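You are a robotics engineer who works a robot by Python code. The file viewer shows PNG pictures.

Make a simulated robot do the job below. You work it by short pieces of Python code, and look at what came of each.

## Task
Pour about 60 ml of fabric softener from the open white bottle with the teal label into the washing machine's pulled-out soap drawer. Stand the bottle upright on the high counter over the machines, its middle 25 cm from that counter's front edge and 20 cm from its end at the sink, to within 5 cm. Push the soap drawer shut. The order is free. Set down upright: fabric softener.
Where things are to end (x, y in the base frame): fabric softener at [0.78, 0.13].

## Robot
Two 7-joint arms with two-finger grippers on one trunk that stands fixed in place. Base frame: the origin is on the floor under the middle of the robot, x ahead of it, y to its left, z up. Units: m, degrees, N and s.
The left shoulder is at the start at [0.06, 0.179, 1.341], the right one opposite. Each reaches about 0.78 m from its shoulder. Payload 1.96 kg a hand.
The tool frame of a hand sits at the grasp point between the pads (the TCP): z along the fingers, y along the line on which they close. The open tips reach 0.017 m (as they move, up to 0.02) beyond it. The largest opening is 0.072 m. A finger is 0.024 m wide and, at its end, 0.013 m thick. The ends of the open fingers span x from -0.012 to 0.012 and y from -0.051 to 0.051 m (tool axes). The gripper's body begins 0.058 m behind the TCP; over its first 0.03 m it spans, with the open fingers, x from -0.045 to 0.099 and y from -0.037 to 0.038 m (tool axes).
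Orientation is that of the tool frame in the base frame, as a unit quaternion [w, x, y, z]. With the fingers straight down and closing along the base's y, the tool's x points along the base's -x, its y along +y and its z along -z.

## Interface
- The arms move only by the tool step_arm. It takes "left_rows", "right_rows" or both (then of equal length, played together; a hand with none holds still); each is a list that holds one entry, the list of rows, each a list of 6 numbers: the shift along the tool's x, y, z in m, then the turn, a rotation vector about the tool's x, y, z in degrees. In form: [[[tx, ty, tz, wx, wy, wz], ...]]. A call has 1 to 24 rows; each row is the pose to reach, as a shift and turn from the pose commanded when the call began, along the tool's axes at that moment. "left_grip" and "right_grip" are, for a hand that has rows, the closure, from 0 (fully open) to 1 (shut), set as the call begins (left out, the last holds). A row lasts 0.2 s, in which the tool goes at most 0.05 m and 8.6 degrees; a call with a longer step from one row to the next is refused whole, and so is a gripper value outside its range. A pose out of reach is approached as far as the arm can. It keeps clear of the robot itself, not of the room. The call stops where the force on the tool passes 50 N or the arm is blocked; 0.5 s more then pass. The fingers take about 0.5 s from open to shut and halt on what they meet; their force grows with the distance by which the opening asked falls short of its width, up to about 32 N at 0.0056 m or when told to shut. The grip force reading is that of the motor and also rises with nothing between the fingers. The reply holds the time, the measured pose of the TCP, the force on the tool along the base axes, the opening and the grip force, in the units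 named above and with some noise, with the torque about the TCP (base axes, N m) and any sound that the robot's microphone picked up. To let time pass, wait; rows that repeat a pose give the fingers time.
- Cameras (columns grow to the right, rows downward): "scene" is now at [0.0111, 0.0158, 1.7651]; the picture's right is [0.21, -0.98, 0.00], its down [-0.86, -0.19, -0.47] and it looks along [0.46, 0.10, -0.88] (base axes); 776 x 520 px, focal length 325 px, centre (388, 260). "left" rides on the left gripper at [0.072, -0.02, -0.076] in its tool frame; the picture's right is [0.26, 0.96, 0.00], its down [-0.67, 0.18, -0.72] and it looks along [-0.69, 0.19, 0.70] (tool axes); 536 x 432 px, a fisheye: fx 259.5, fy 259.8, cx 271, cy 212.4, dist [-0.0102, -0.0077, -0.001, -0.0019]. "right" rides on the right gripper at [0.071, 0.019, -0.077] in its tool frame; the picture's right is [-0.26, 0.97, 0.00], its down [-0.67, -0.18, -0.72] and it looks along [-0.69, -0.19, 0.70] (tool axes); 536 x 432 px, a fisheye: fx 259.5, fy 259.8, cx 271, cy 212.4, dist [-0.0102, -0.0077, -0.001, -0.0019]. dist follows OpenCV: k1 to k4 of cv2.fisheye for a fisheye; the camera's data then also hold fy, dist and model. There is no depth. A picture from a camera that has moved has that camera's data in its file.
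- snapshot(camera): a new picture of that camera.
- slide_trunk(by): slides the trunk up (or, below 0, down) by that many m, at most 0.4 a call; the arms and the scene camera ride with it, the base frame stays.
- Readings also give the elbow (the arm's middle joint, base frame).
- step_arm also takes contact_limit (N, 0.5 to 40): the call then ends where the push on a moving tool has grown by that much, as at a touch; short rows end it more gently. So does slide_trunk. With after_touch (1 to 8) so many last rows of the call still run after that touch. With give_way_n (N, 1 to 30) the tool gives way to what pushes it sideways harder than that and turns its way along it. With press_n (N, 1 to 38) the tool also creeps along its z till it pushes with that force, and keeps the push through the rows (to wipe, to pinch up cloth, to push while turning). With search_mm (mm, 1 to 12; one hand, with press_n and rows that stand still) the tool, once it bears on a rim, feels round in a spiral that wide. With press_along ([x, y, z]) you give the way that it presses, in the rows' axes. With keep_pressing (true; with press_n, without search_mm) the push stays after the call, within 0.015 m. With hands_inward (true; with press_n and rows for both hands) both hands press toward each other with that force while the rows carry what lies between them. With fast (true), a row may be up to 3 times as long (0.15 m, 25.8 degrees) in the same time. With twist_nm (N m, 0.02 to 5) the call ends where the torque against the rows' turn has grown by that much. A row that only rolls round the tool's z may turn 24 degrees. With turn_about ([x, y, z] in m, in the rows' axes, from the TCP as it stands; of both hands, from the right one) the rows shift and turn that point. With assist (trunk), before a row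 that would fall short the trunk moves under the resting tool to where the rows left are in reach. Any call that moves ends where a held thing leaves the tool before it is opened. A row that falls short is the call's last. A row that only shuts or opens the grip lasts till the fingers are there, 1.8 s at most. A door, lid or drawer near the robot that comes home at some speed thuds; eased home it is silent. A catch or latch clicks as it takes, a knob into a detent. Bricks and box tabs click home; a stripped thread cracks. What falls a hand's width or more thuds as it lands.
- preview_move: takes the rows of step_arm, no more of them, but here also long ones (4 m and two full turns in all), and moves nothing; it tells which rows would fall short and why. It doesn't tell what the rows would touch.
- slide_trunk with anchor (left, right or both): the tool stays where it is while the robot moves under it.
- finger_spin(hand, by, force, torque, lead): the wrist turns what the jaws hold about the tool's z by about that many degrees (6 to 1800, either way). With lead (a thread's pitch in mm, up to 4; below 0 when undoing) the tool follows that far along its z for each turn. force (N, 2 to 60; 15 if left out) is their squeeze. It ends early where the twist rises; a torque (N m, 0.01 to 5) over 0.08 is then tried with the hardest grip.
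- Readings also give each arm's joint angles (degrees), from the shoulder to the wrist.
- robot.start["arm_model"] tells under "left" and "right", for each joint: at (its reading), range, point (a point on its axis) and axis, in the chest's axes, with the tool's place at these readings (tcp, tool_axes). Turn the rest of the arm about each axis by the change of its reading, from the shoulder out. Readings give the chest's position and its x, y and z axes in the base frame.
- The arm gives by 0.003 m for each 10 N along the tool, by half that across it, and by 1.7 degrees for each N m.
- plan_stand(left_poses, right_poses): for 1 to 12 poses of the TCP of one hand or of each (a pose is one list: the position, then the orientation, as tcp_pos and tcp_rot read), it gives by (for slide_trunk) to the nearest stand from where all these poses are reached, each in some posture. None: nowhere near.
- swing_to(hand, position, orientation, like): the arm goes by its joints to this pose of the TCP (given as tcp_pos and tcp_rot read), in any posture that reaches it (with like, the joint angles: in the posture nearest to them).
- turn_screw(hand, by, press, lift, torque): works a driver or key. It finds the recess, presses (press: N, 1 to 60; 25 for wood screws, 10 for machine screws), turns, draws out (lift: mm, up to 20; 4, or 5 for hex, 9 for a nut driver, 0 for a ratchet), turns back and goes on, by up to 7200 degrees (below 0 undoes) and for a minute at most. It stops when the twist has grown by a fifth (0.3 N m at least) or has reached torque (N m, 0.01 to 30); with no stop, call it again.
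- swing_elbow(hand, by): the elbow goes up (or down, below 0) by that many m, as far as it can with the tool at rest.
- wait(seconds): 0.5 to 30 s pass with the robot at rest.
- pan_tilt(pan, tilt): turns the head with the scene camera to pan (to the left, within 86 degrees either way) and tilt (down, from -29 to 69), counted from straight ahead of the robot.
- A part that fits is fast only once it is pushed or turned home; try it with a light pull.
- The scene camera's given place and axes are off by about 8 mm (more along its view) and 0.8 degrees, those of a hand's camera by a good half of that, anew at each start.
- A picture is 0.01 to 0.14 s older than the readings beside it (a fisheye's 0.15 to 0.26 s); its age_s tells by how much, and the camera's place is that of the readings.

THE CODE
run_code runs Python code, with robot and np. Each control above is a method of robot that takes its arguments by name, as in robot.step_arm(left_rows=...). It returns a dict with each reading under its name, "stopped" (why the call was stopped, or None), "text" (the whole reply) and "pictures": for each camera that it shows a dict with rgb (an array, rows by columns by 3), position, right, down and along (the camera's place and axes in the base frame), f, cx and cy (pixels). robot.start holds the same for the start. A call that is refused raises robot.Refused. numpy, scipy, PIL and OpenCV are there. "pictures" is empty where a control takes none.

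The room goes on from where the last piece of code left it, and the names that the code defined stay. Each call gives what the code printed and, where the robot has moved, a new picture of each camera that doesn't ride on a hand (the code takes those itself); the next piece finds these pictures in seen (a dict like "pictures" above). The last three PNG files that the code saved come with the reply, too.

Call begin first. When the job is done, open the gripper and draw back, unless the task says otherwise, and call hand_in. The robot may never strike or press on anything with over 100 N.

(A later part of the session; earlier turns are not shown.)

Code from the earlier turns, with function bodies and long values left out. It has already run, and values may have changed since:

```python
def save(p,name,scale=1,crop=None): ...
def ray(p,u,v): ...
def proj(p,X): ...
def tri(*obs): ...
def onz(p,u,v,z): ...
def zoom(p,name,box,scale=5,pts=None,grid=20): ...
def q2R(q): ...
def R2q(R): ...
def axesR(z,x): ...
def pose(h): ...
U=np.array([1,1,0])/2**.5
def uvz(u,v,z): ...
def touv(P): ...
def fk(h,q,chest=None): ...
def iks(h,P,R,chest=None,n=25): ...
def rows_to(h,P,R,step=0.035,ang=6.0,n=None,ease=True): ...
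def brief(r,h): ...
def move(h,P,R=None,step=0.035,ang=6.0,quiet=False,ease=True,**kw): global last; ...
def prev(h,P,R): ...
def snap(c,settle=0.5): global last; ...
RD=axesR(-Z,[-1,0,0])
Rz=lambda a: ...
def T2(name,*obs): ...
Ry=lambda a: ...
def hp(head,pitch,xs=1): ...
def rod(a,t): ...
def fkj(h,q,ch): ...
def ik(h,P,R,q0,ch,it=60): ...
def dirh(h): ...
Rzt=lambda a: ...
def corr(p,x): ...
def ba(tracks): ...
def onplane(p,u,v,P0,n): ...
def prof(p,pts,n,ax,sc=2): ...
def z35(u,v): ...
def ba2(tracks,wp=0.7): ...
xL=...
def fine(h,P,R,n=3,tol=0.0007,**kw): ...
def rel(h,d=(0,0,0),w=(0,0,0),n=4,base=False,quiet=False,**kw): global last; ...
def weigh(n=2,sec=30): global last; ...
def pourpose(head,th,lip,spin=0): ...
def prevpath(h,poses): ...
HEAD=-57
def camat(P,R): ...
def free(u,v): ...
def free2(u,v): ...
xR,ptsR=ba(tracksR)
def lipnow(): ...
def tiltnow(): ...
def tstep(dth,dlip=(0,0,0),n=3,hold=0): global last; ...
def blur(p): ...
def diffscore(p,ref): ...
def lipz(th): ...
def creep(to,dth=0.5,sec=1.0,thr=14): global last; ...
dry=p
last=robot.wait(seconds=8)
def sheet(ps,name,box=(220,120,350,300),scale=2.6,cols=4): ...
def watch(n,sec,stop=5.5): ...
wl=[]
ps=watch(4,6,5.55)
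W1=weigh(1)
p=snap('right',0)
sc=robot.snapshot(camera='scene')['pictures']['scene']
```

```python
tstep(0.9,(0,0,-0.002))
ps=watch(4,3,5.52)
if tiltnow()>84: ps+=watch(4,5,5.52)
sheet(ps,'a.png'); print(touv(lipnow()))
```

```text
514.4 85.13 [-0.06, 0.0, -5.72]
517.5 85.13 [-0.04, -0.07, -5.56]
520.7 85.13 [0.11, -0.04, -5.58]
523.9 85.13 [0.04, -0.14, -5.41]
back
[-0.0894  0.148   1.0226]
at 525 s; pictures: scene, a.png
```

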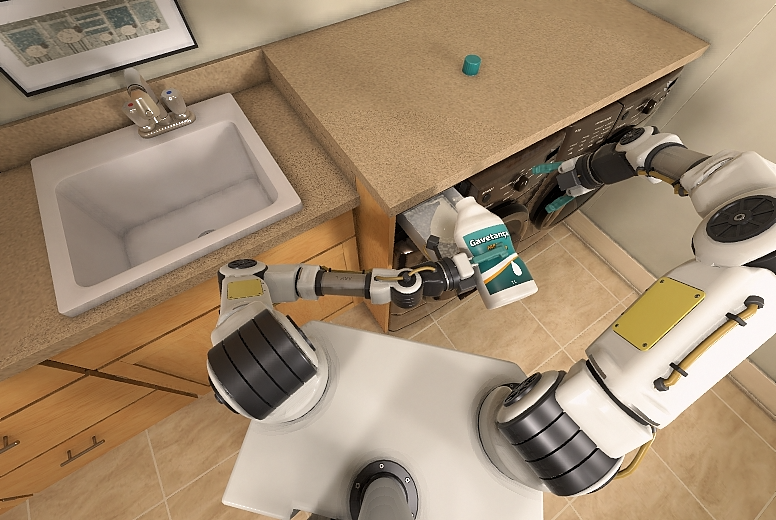

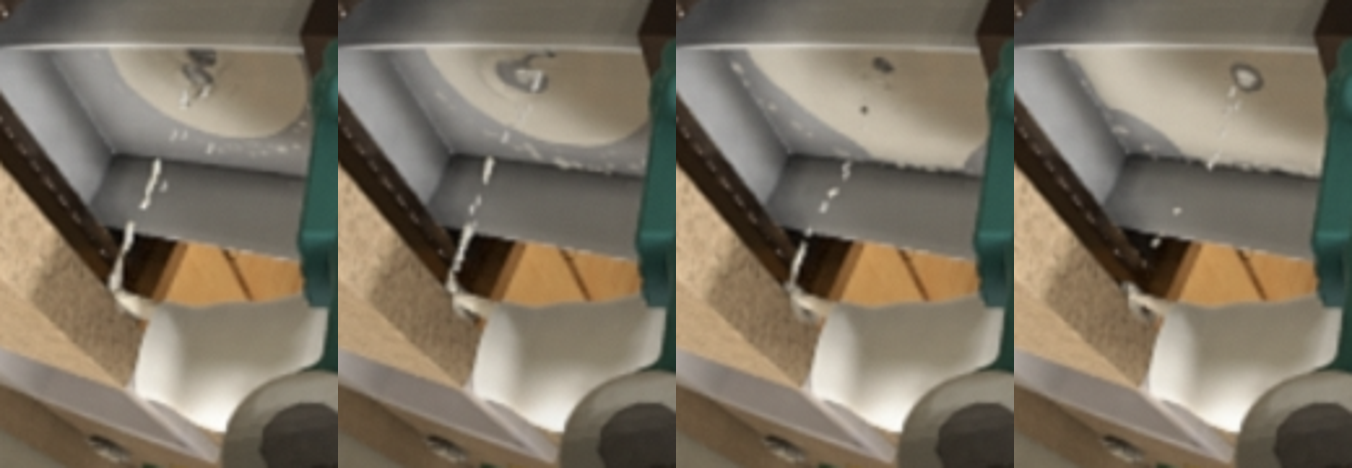

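```python
print(tiltnow());last=robot.wait(seconds=3)
W2=weigh(3);p=snap('right',0);sc=robot.snapshot(camera='scene')['pictures']['scene']
sheet([dry,p],'a.png',scale=4.5)
zoom(sc,'b.png',(380,160,540,320),6,grid=0)
print(tiltnow(),(6.0-W2)/9.81*1000)
```

```text
81.40038434392706
weigh [-5.35 -5.33 -5.41] [-0.01  -0.02  -5.363]
81.58391448073317 64.89976214746856
at 619 s; pictures: scene, a.png, b.png
```

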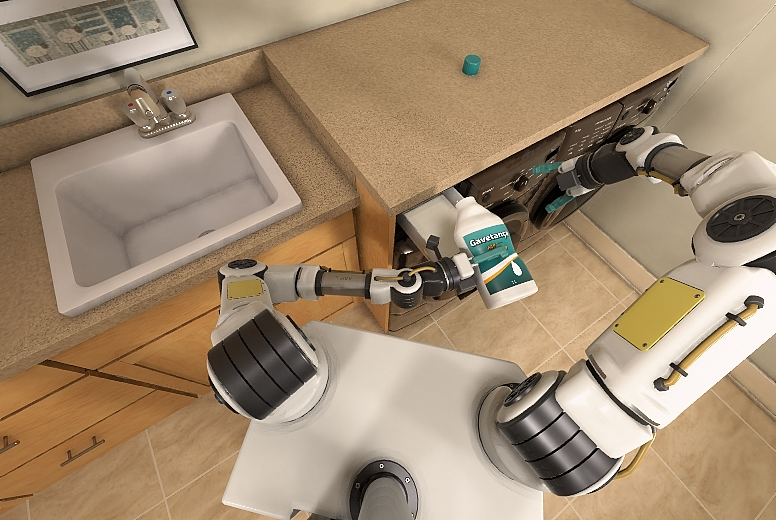

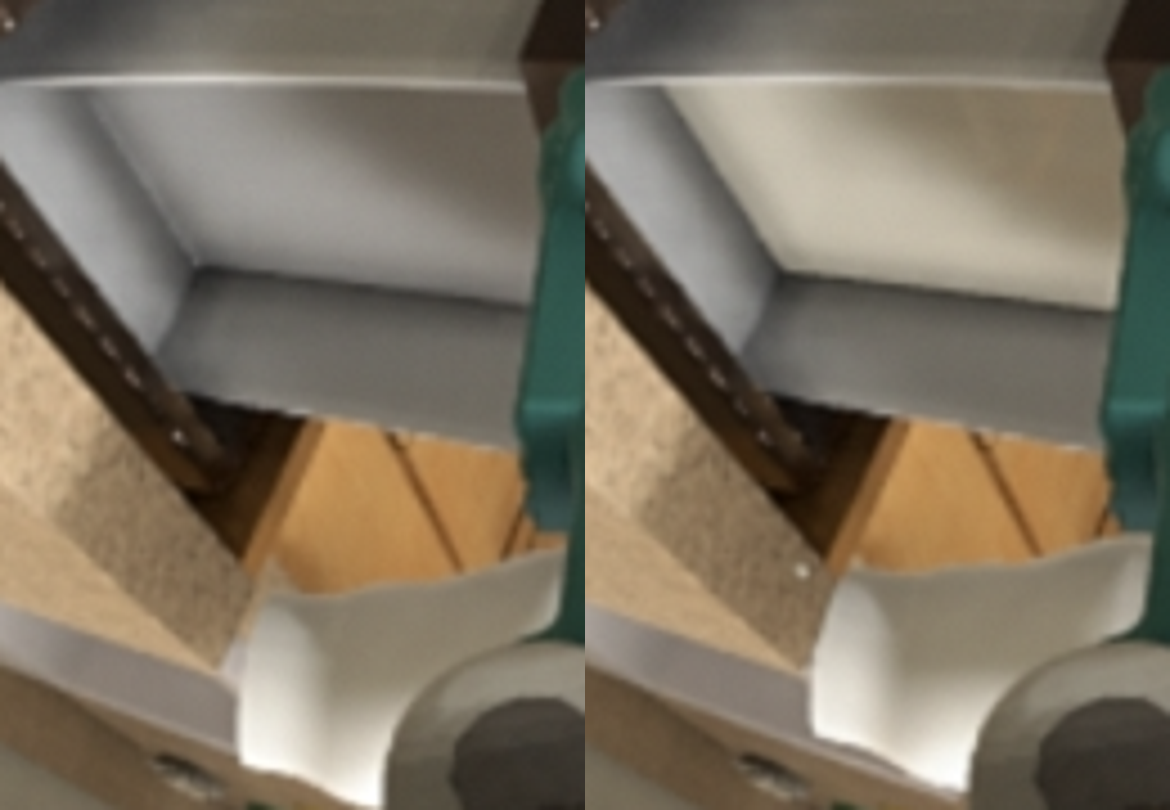

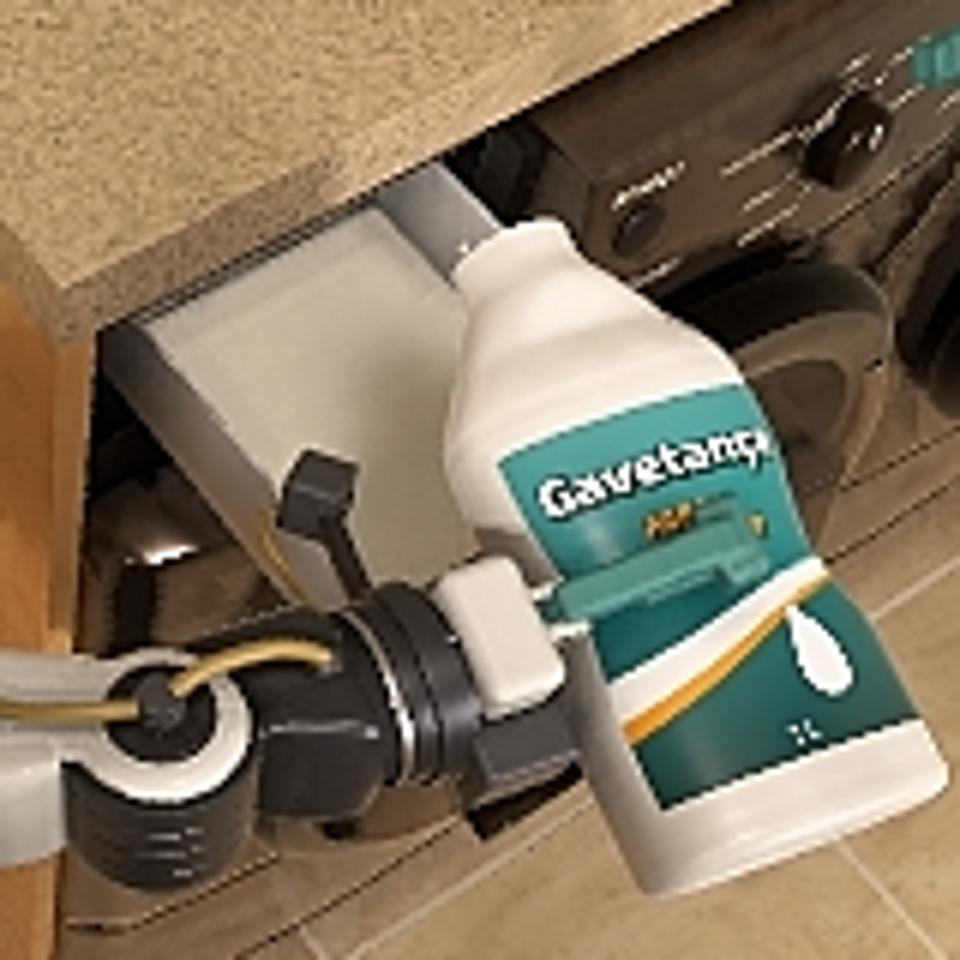

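```python
for th,z in ((76,1.045),(60,1.115),(40,1.185),(20,1.255),(0,1.31)):
    P,R=pourpose(HEAD,th,uvz(-0.095,0.15,z)); r=move('left',P,R,step=0.012,ang=2)
    if r['stopped']: break
W3=weigh(1);print((6.0-W3)/9.81*1000)
save(snap('right',0),'a.png',2); save(snap('left',0),'b.png',1.5)
```

```text
left t 620.7 stop None p [0.3754, -0.1386, 1.0303] F [0.0, 0.5, -5.3] T [0.1, -0.07, 0.02] gap 0.0685 27.6 q [51.1, 121.3, 63.4, 130.7, 144.6, 29.1, -19.8] el [0.2253, 0.3306, 1.0372]
   left joints allow a turn about the tool's z of [190.0, -30.0]
   err mm [1.  0.  0.1] deg 0.32
left t 623.5 stop None p [0.3832, -0.1339, 1.0609] F [-0.3, 0.4, -5.0] T [0.13, -0.07, -0.03] gap 0.0685 28.1 q [46.6, 109.7, 67.5, 133.6, 147.9, 34.5, -27.0] el [0.2562, 0.3376, 1.0879]
   left joints allow a turn about the tool's z of [180.0, -230.0]
   err mm [ 0.7 -0.5 -0.7] deg 0.13
left t 626.9 stop None p [0.4037, -0.1169, 1.0889] F [-0.2, -0.7, -5.7] T [0.14, -0.11, 0.04] gap 0.0685 27.8 q [46.3, 97.1, 71.1, 134.1, 148.9, 34.4, -34.9] el [0.2692, 0.3484, 1.1488]
   left joints allow a turn about the tool's z of [170.0, -230.0]
   err mm [-0.8  2.2 -0.6] deg 0.19
left t 630.6 stop None p [0.4374, -0.0986, 1.1291] F [0.0, -0.3, -5.6] T [0.09, -0.06, -0.03] gap 0.0685 27.7 q [48.1, 84.6, 76.2, 131.8, 148.9, 29.9, -40.9] el [0.2636, 0.3611, 1.2095]
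   left joints allow a turn about the tool's z of [180.0, -240.0]
   err mm [ 0.1 -0.8  0.2] deg 0.12
left t 633.9 stop None p [0.4773, -0.0722, 1.1681] F [-0.3, 0.1, -5.7] T [0.02, 0.04, 0.0] gap 0.0685 27.8 q [52.0, 77.0, 80.6, 126.7, 142.3, 21.7, -45.2] el [0.2471, 0.3652, 1.2503]
   left joints allow a turn about the tool's z of [180.0, -240.0]
   err mm [ 0.5 -0.1 -0.4] deg 0.29
weigh [-5.36] [ 0.   -0.02 -5.36]
65.23955147808356
at 664 s; pictures: scene, a.png, b.png
```

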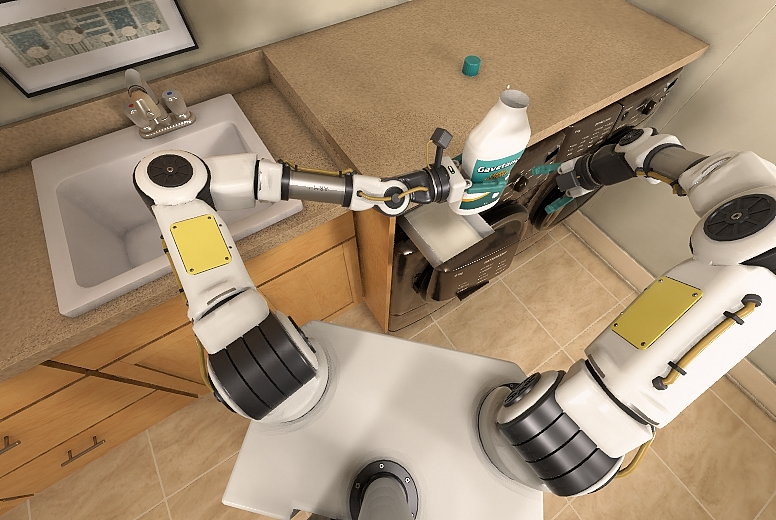

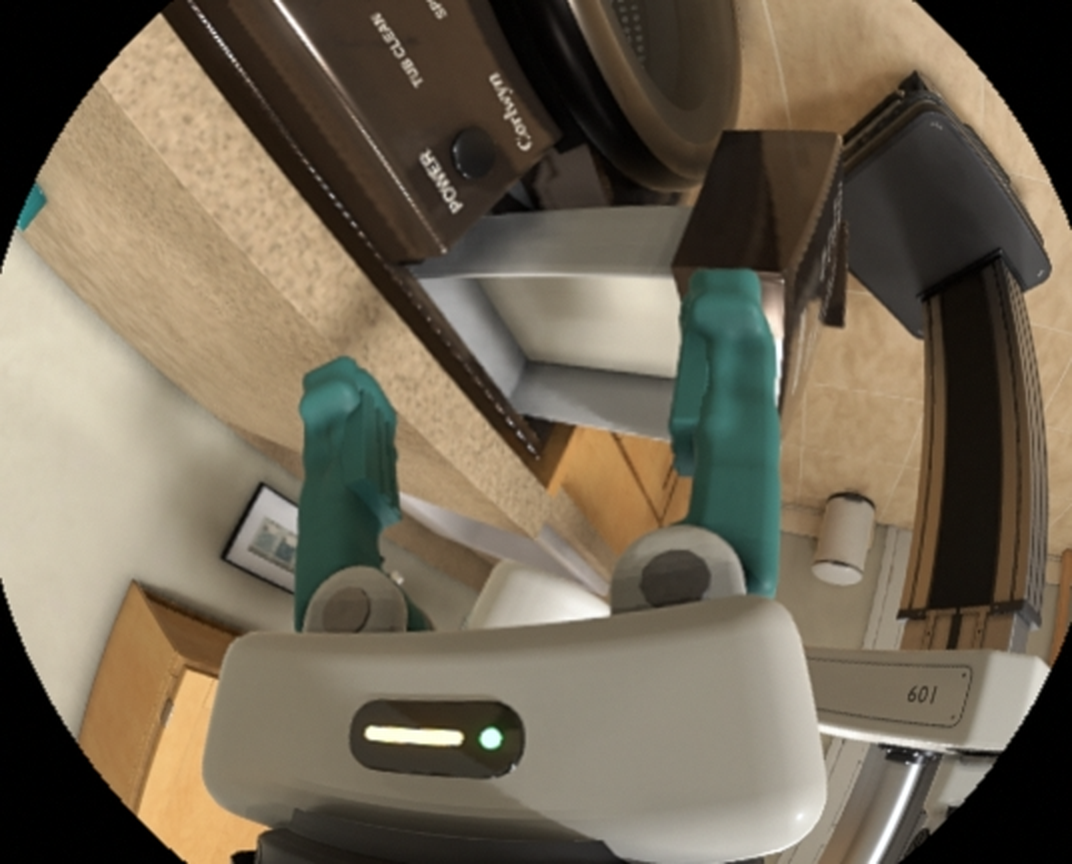

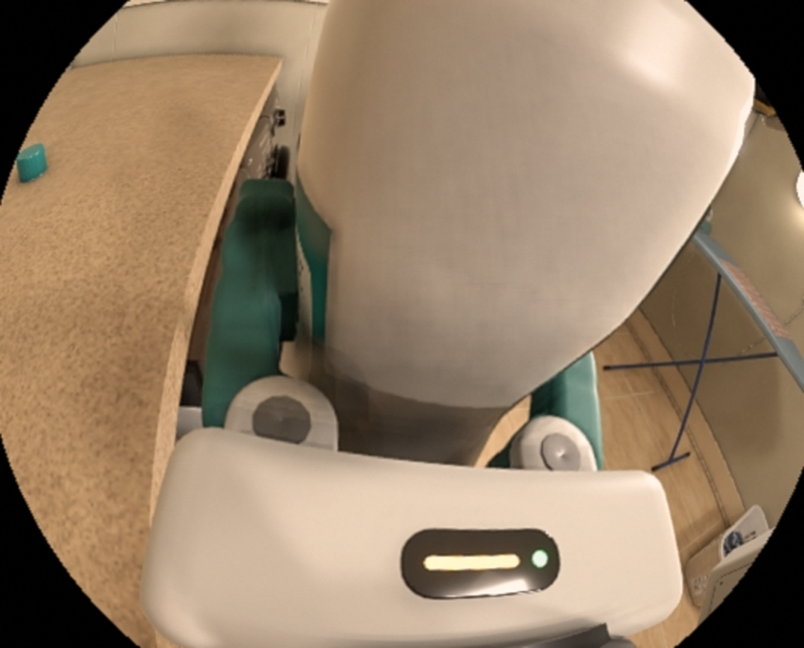

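```python
T=np.array([0.779,0.131,0]);HP=-26
Pp=T-0.007*dirh(HP)
print(prevpath('left',[(np.array([0.62,0.08,1.17]),hp(-40,0)),(Pp+[0,0,1.15],hp(HP,0)),(Pp+[0,0,1.11],hp(HP,0)),(Pp+[0,0,1.116]-0.13*dirh(HP),hp(HP,0))]))
move('left',[0.62,0.08,1.17],hp(-40,0),step=0.018,ang=3)
move('left',Pp+[0,0,1.15],hp(HP,0),step=0.018,ang=3)
move('left',Pp+[0,0,1.126],hp(HP,0),step=0.006,ang=3)
last=robot.wait(seconds=1);print(last['left_mean force'],tiltnow())
zoom(robot.snapshot(camera='scene')['pictures']['scene'],'b.png',(300,0,480,180),5,grid=0)
```

```text
every row is in reach
left t 668.4 stop None p [0.6192, 0.079, 1.1732] F [0.6, -0.2, -5.7] T [0.02, -0.02, 0.01] gap 0.0685 27.5 q [59.8, 85.9, 85.1, 104.8, 133.6, 7.8, -41.0] el [0.227, 0.3939, 1.2059]
   left joints allow a turn about the tool's z of [190.0, -250.0]
   err mm [-0.8 -1.   3.2] deg 0.49
left t 672.1 stop None p [0.775, 0.1337, 1.151] F [0.3, -0.1, -4.6] T [0.0, -0.01, -0.02] gap 0.0685 28.2 q [34.5, 102.2, 102.2, 58.0, 125.9, -5.6, -52.7] el [0.2983, 0.3003, 1.1437]
   left joints allow a turn about the tool's z of [130.0, -250.0]
   err mm [ 2.3 -0.4  1. ] deg 0.15
left t 674.0 stop None p [0.7711, 0.1342, 1.1254] F [0.2, -0.4, -5.3] T [0.0, 0.02, -0.01] gap 0.0685 27.5 q [34.1, 107.7, 106.7, 57.8, 123.8, -7.0, -57.5] el [0.2927, 0.2973, 1.1225]
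   left joints allow a turn about the tool's z of [130.0, -260.0]
   err mm [-1.6  0.1 -0.6] deg 0.24
[-0.12, 0.33, -5.52] 0.08098948815066084
at 675 s; pictures: scene, b.png
```

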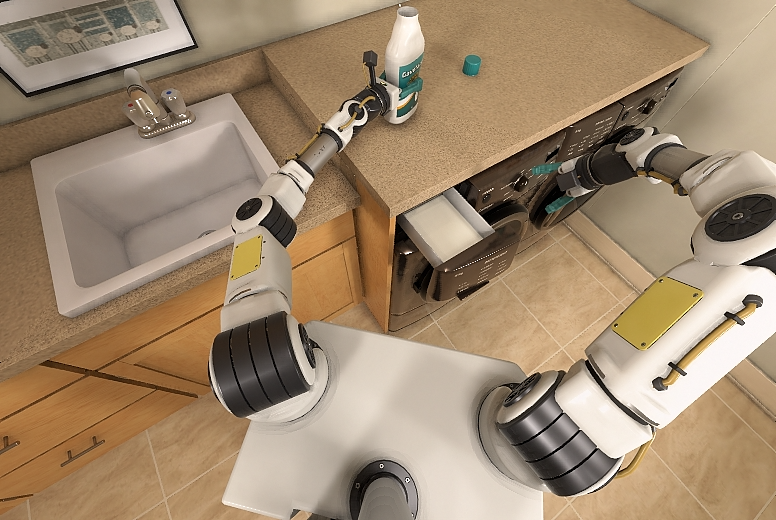

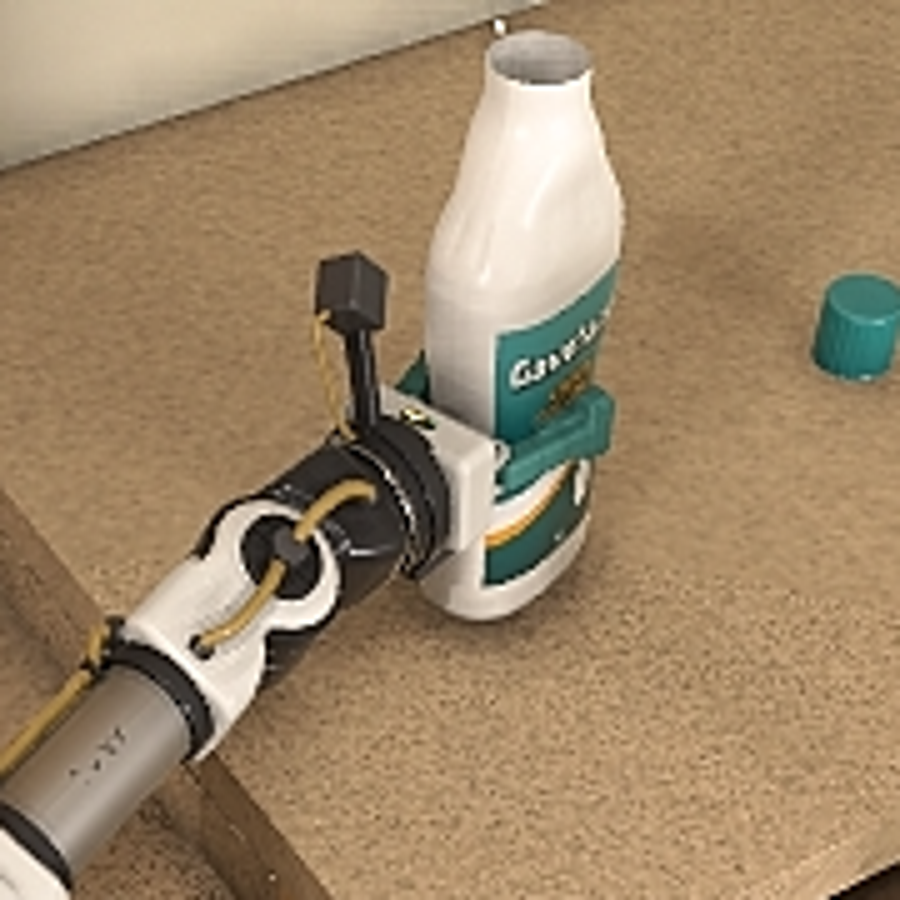

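```python
rel('left',(0,0,-0.014),base=True,n=14,contact_limit=3.5)
last=robot.wait(seconds=1.5);print(last['left_mean force'],last['left_tcp_pos'],last['left_wrist_torque'])
for i in range(4):
    if last['left_mean force'][2]>-1.0: break
    rel('left',(0,0,-0.0008),base=True,n=2,quiet=True);last=robot.wait(seconds=1.5);print(last['left_mean force'],last['left_tcp_pos'],last['left_wrist_torque'])
```

```text
left t 678.0 stop stopped in row 13 (left hand): the force on the tool changed by as much as was asked; the commanded pose now lies on the row's line, as far along as the tool got p [0.7697, 0.1349, 1.116] F [-0.1, -0.2, -2.3] T [-0.02, -0.05, 0.0] gap 0.0685 27.5 q [33.2, 110.5, 109.7, 57.3, 122.8, -7.6, -60.5] el [0.292, 0.2909, 1.1099]
   stopped in row 13 (left hand) the force on the tool changed by as much as was asked; the commanded pose now lies on the row's line, as far along as the tool got
   left joints allow a turn about the tool's z of [120.0, -260.0]
[0.01, 0.45, -2.68] [0.7697, 0.1349, 1.116] [0.0, -0.01, 0.01]
[-0.43, -0.01, -2.44] [0.7725, 0.1344, 1.1166] [-0.02, -0.02, 0.01]
[-0.24, 0.98, 0.23] [0.7721, 0.1343, 1.1164] [-0.02, -0.15, 0.04]
at 684 s; pictures: scene
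```

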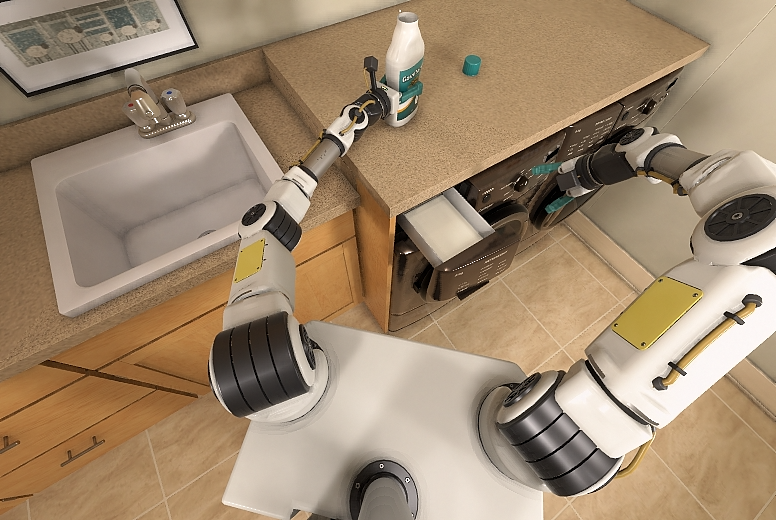

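```python
rel('left',(0,0,0),n=5,left_grip=0.0); last=robot.wait(seconds=2);print(last['left_mean force'],last['left_finger_gap'])
La=snap('left',0);save(La,'a.png',1.5)
if abs(np.array(last['left_mean force'])).max()<1.5:
    rel('left',(0,0,-0.02),n=10,contact_limit=2.5); last=robot.wait(seconds=1);print(last['left_mean force'])
    save(snap('left',0),'b.png',1.5)
```

```text
left t 686.2 stop None p [0.7721, 0.1342, 1.1159] F [0.1, -0.1, 0.0] T [0.0, -0.04, 0.03] gap 0.0719 0.0 q [32.8, 110.4, 109.9, 56.6, 122.9, -7.9, -60.2] el [0.2961, 0.2907, 1.11]
   left joints allow a turn about the tool's z of [120.0, -260.0]
[-0.06, 0.0, 0.01] 0.0719
left t 690.5 stop None p [0.7538, 0.1433, 1.1147] F [-0.2, 0.4, 0.3] T [0.02, 0.02, -0.04] gap 0.0719 0.1 q [40.0, 108.1, 101.4, 65.4, 123.2, -3.5, -54.1] el [0.2774, 0.3189, 1.1147]
   left joints allow a turn about the tool's z of [130.0, -260.0]
[0.19, 0.03, 0.0]
at 692 s; pictures: scene, a.png, b.png
```

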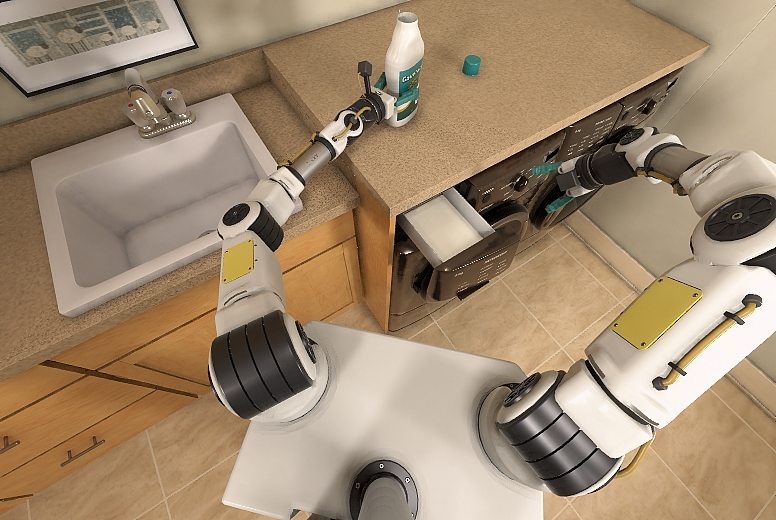

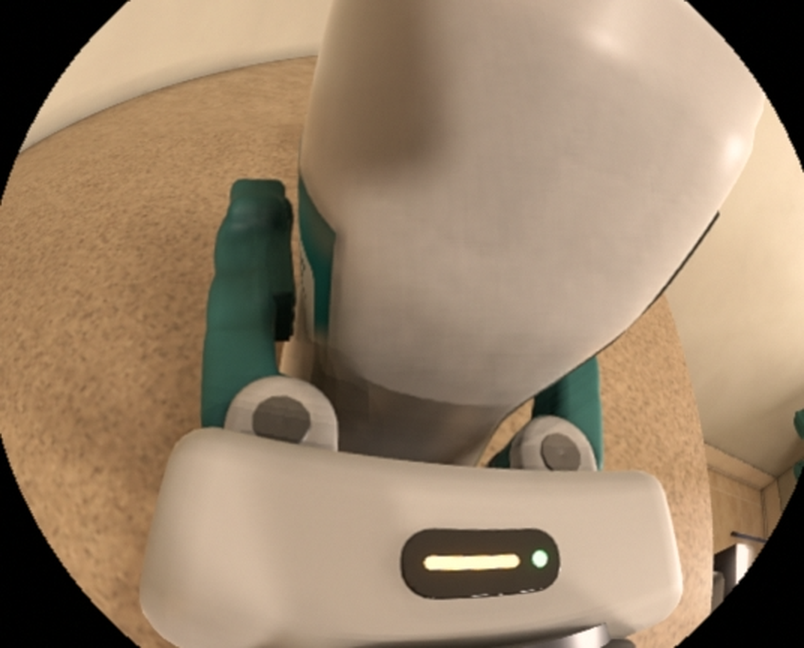

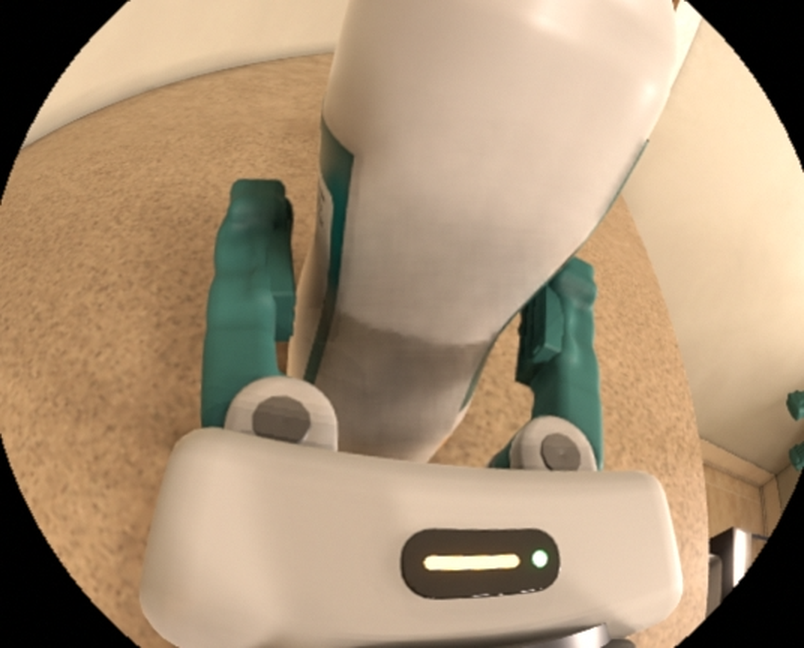

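```python
rel('left',(0,0,-0.05),n=12,contact_limit=2.5)
rel('left',(0,0,-0.07),n=7)
P,R=pose('left'); move('left',P+[0,0,0.10],R,step=0.025)
Lb=snap('left');save(Lb,'a.png',2)
for pitch in (25,35,50):
    Rp=hp(45,pitch,-1)
    print(pitch,prevpath('right',[(np.array([0.47,-0.27,1.07]),Rz(70)*RD),(uvz(-0.29,0.2,1.0),hp(45,60,-1)),(uvz(-0.27,0.147,0.89),Rp),(uvz(-0.16,0.147,0.89),Rp),(uvz(-0.05,0.147,0.89),Rp)]))
```

```text
left t 694.5 stop None p [0.7088, 0.1646, 1.1144] F [-1.1, 0.3, 0.2] T [0.02, -0.03, 0.0] gap 0.0719 0.0 q [53.0, 102.6, 89.7, 81.5, 126.2, 3.8, -48.3] el [0.2483, 0.3695, 1.132]
   left joints allow a turn about the tool's z of [200.0, -260.0]
left t 696.4 stop None p [0.6455, 0.1944, 1.1143] F [0.3, 0.5, 0.4] T [0.0, -0.01, -0.02] gap 0.0719 0.0 q [68.0, 98.3, 83.2, 99.1, 127.5, 8.3, -46.3] el [0.1919, 0.4122, 1.1482]
   left joints allow a turn about the tool's z of [180.0, -260.0]
left t 698.2 stop None p [0.6441, 0.1945, 1.2133] F [0.2, 0.8, 0.1] T [0.01, 0.03, -0.03] gap 0.0719 0.1 q [68.3, 79.0, 85.6, 101.1, 141.5, 8.9, -41.0] el [0.1893, 0.4124, 1.245]
   left joints allow a turn about the tool's z of [200.0, -240.0]
   err mm [-1.4  0.1 -1. ] deg 0.2
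25 every row is in reach
35 every row is in reach
50 every row is in reach
at 699 s; pictures: scene, a.png
```

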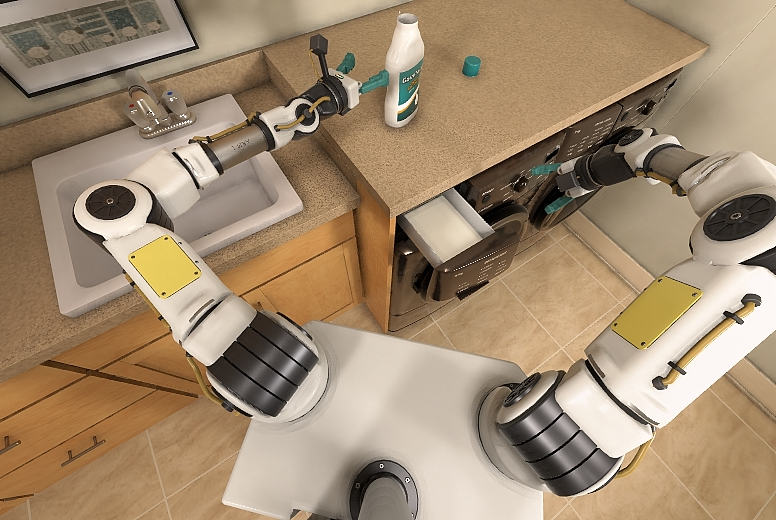

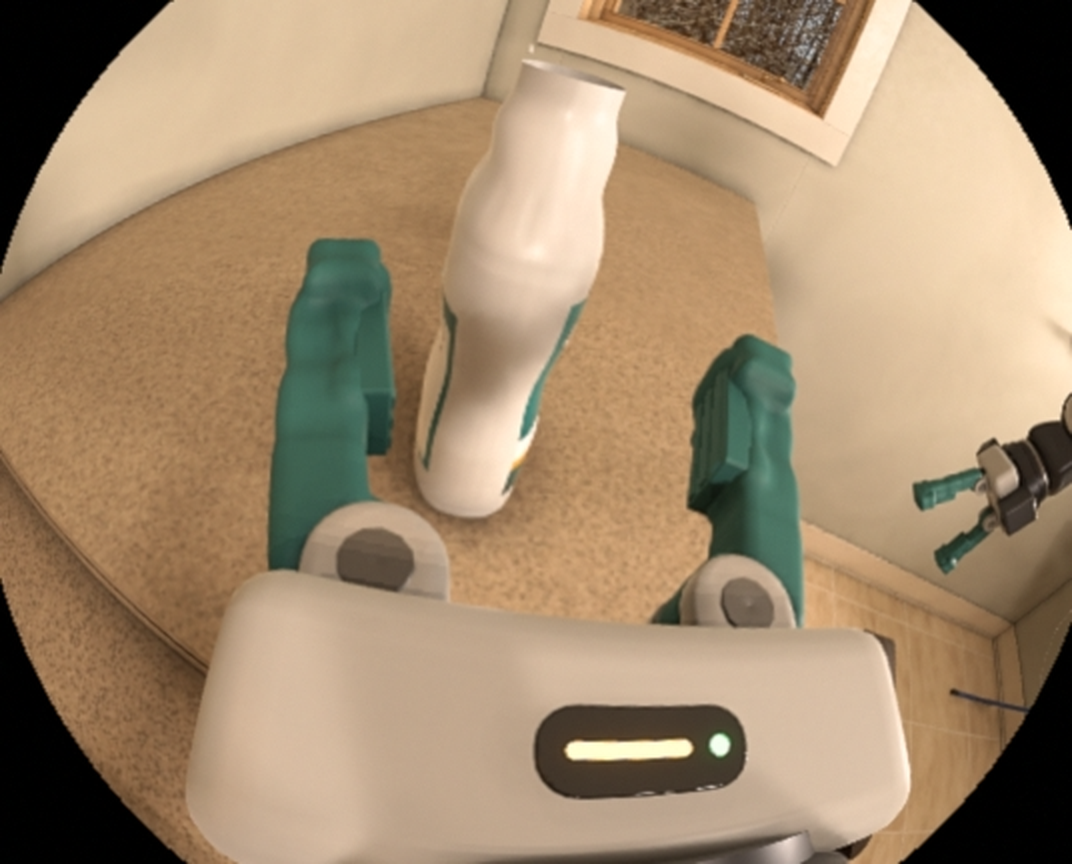

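```python
m=onz(corr(Lb,xL),286,37.5,1.2575);print('bottle',m,touv(m)-[-0.005,0.008,0])
Rp=hp(45,35,-1)
move('right',[0.47,-0.27,1.07],Rz(70)*RD,step=0.025,ang=5,right_grip=1.0)
move('right',uvz(-0.30,0.2,1.02),hp(45,60,-1),step=0.025,ang=5)
move('right',uvz(-0.275,0.147,0.895),Rp,step=0.02,ang=4)
Rb=snap('right');save(Rb,'a.png',2)
```

```text
bottle [0.7655 0.1393 1.2575] [0.2453 0.1866 1.2575]
right t 703.7 stop None p [0.4704, -0.2704, 1.0694] F [-0.4, 0.2, -0.2] T [-0.02, -0.02, -0.01] gap 0.0 29.2 q [17.0, 25.9, 5.0, 101.9, -2.6, 52.2, -81.0] el [0.2021, -0.2178, 1.4224]
   right joints allow a turn about the tool's z of [270.0, -100.0]
   err mm [ 0.4 -0.4 -0.6] deg 0.12
right t 706.5 stop None p [0.3879, -0.2464, 1.02] F [0.4, -0.5, -0.1] T [0.01, 0.01, -0.01] gap 0.0 29.0 q [48.0, 18.3, 21.1, 134.6, 51.8, 28.8, -119.3] el [0.1468, -0.2549, 1.4418]
   right joints allow a turn about the tool's z of [300.0, -150.0]
   err mm [0.6 0.2 0. ] deg 0.17
right t 709.1 stop None p [0.3667, -0.1905, 0.8938] F [0.3, -0.6, -0.4] T [0.0, 0.0, 0.01] gap 0.0 28.4 q [95.0, 83.6, 45.9, 133.1, 54.6, 0.5, -173.7] el [0.0628, -0.4528, 1.1999]
   right joints allow a turn about the tool's z of [360.0, -130.0]
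   err mm [-0.8  0.9 -1.2] deg 0.27
at 710 s; pictures: scene, a.png
```

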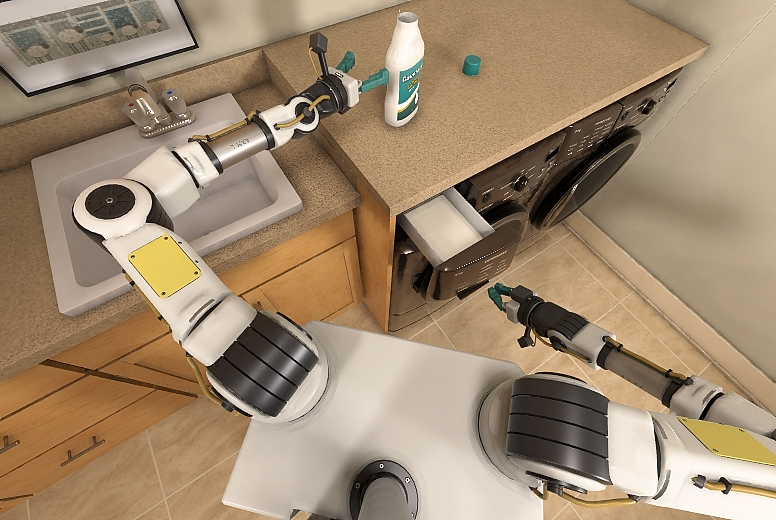

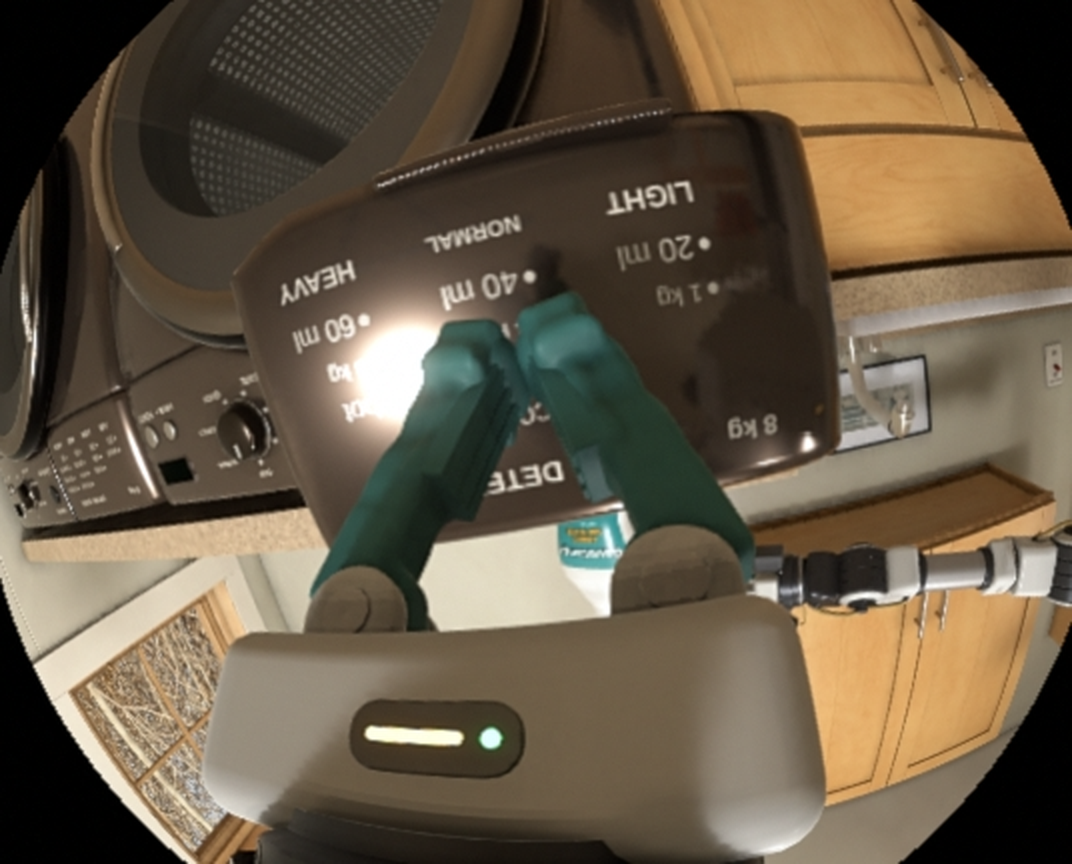

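```python
P,R=pose('right');print(prev('right',P+0.22*U,R))
rel('right',0.06*U,base=True,n=20,contact_limit=2.5);print(touv(pose('right')[0]))
Pc=pose('right')[0]
rel('right',0.04*U,base=True,n=14,contact_limit=15);print(touv(pose('right')[0]))
save(snap('right'),'a.png',1.5);print(last['right_mean force'])
```

```text
every row is in reach
right t 714.0 stop None p [0.4076, -0.1493, 0.896] F [-2.0, -0.2, -0.8] T [-0.02, 0.01, 0.01] gap 0.0 28.8 q [86.6, 92.0, 51.3, 129.0, 32.0, -8.8, -147.8] el [0.1023, -0.4446, 1.1663]
   right joints allow a turn about the tool's z of [190.0, -160.0]
[-0.2169  0.1456  0.896 ]
right t 717.2 stop None p [0.4367, -0.1225, 0.8958] F [-0.8, -0.6, -0.2] T [0.0, -0.03, 0.0] gap 0.0 29.0 q [79.9, 96.3, 54.7, 125.2, 31.7, -13.4, -145.2] el [0.1353, -0.4348, 1.1437]
   right joints allow a turn about the tool's z of [140.0, -230.0]
[-0.1773  0.1472  0.8958]
[-0.69, -0.68, -0.2]
at 718 s; pictures: scene, a.png
```

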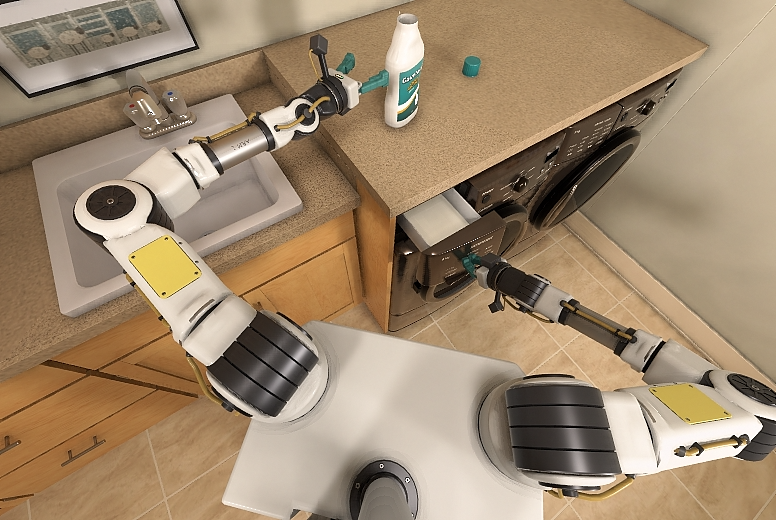

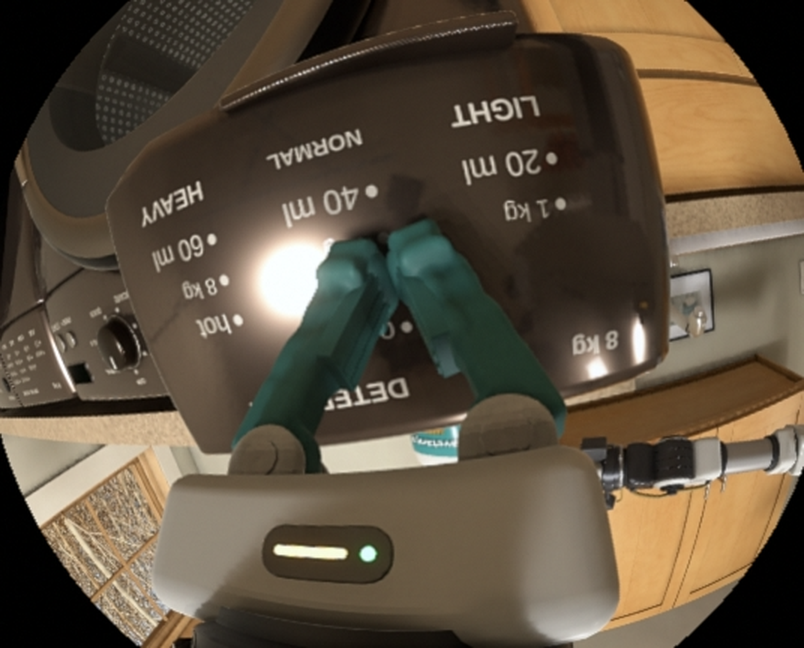

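```python
rel('right',0.09*U,base=True,n=24,contact_limit=6);print(touv(pose('right')[0]))
if not last['stopped']:
    rel('right',0.04*U,base=True,n=24,contact_limit=6);print(touv(pose('right')[0]))
print(last['text'][:400])
save(snap('right',1),'a.png',1.5);print(last['right_mean force'])
zoom(robot.snapshot(camera='scene')['pictures']['scene'],'b.png',(370,140,560,320),5,grid=0)
```

```text
right t 723.0 stop None p [0.5001, -0.0571, 0.8957] F [-0.4, -1.0, -0.7] T [-0.04, 0.02, 0.01] gap 0.0 28.8 q [63.2, 103.5, 63.2, 113.5, 35.3, -20.4, -143.9] el [0.2082, -0.3951, 1.1166]
   right joints allow a turn about the tool's z of [90.0, -240.0]
[-0.0863  0.1458  0.8957]
right t 727.6 stop stopped in row 21 (right hand): the force on the tool changed by as much as was asked; the commanded pose now lies on the row's line, as far along as the tool got p [0.52, -0.037, 0.8951] F [-1.4, -1.0, 0.0] T [-0.02, -0.01, -0.03] gap 0.0 28.6 q [57.2, 104.6, 65.8, 108.5, 37.0, -21.2, -143.9] el [0.2238, -0.3764, 1.1117]
   stopped in row 21 (right hand) the force on the tool changed by as much as was asked; the commanded pose now lies on the row's line, as far along as the tool got
   right joints allow a turn about the tool's z of [80.0, -240.0]
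   heard click
[-0.058   0.1457  0.8951]
t: 727.6
left_tcp_pos: [0.6444, 0.1954, 1.2137]
left_tcp_rot: [0.161, 0.688, -0.158, 0.69]
left_contact_force: [0.0, 0.9, -0.4]
left_wrist_torque: [0.01, -0.04, 0.02]
left_finger_gap: 0.0719
left_finger_force: 0.1
left_joint angles: [68.4, 78.7, 85.8, 101.1, 141.6, 8.7, -40.8]
left_elbow: [0.1873, 0.4159, 1.2437]
right_tcp_pos: [0.52, -0.037, 0.8951]
right_tcp_rot: [0.426, -0.34, 0.82, 0.176]
righ
[-0.28, -1.1, -0.01]
at 729 s; pictures: scene, a.png, b.png
```

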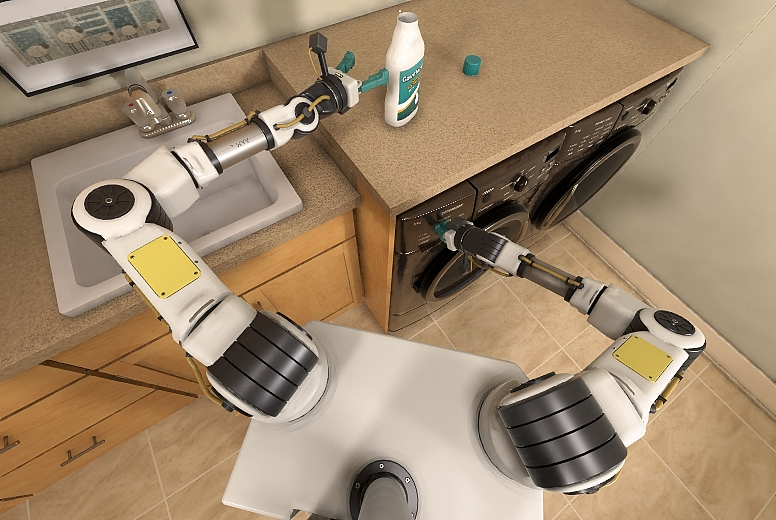

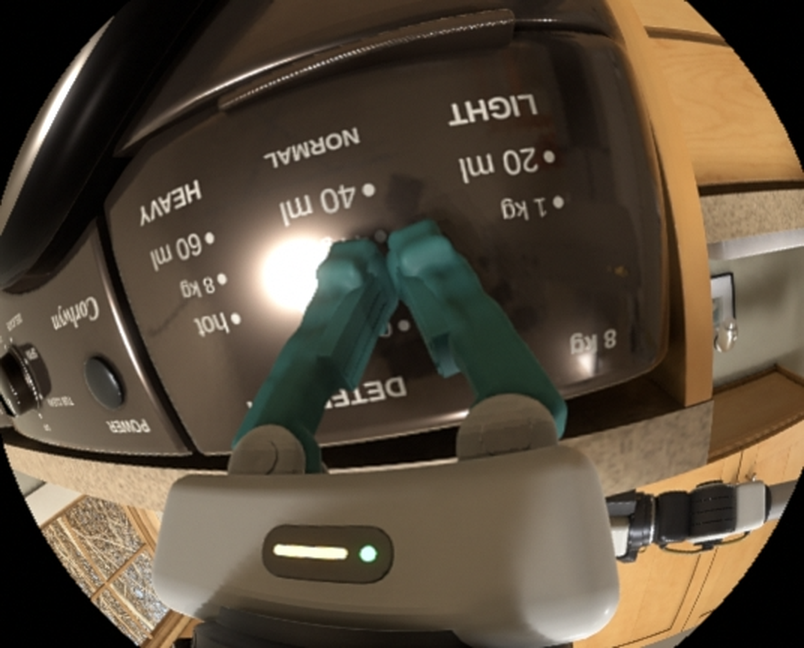

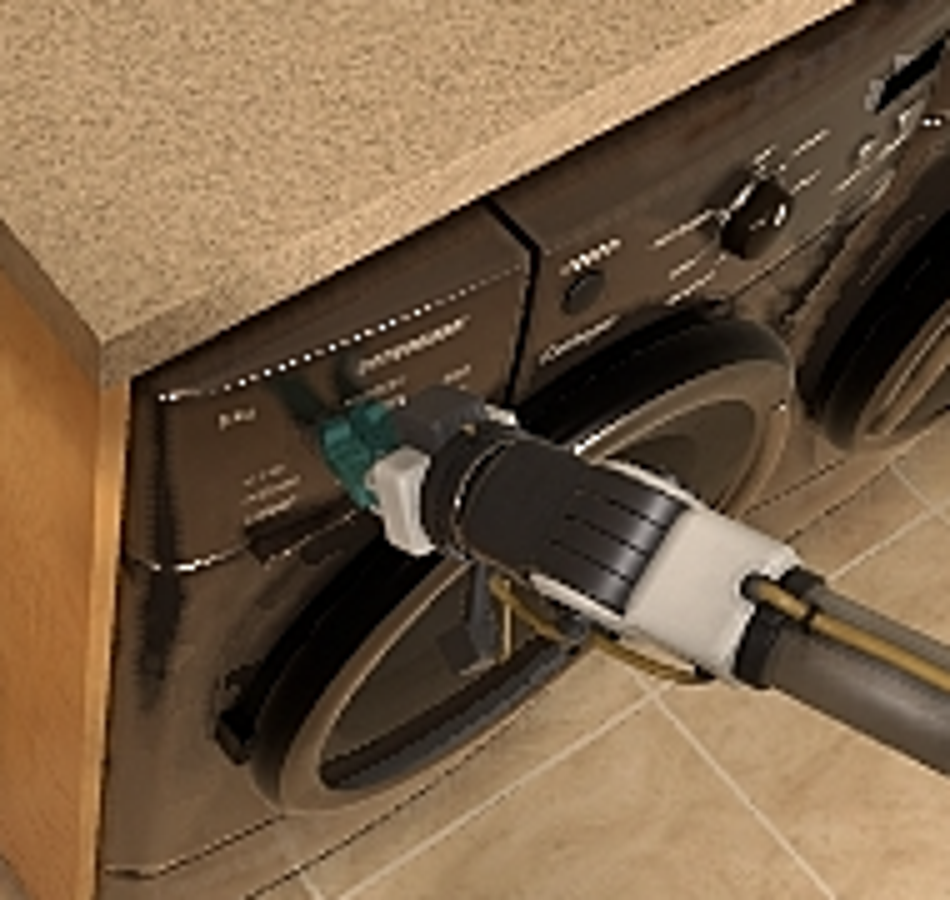

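```python
rel('right',0.005*U,base=True,n=10,contact_limit=6);print(touv(pose('right')[0]))
last=robot.wait(seconds=1);print(last['right_mean force'])
rel('right',-0.12*U,base=True,n=10)
move('right',uvz(-0.26,0.25,1.02),hp(50,55,-1),step=0.025,right_grip=0.0)
Rc=snap('right',3);save(Rc,'a.png',2)
zoom(robot.snapshot(camera='scene')['pictures']['scene'],'b.png',(340,0,600,340),3.2,grid=0)
```

```text
right t 730.5 stop stopped in row 7 (right hand): the force on the tool changed by as much as was asked; the commanded pose now lies on the row's line, as far along as the tool got p [0.52, -0.0369, 0.895] F [-3.2, -1.6, 1.9] T [0.0, 0.01, 0.01] gap 0.0 28.9 q [57.0, 104.5, 65.7, 108.3, 36.9, -21.0, -143.7] el [0.2258, -0.3774, 1.1116]
   right joints allow a turn about the tool's z of [80.0, -240.0]
   stopped in row 7 (right hand) the force on the tool changed by as much as was asked; the commanded pose now lies on the row's line, as far along as the tool got
[-0.0579  0.1456  0.895 ]
[-2.7, -2.5, 2.72]
right t 734.0 stop None p [0.438, -0.1206, 0.8942] F [-0.1, 0.3, -0.2] T [-0.02, -0.01, 0.02] gap 0.0 29.0 q [80.0, 96.7, 54.9, 125.2, 32.4, -13.6, -146.2] el [0.1331, -0.435, 1.1415]
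   right joints allow a turn about the tool's z of [140.0, -230.0]
right t 736.8 stop None p [0.4503, -0.2538, 1.0196] F [-0.3, -0.5, 0.3] T [-0.02, -0.02, 0.03] gap 0.0719 0.1 q [54.5, 30.9, 30.9, 119.6, 39.0, 31.4, -111.5] el [0.1709, -0.3023, 1.4085]
   right joints allow a turn about the tool's z of [300.0, -140.0]
   err mm [-0.6 -0.2 -0.4] deg 0.41
at 740 s; pictures: scene, a.png, b.png
```

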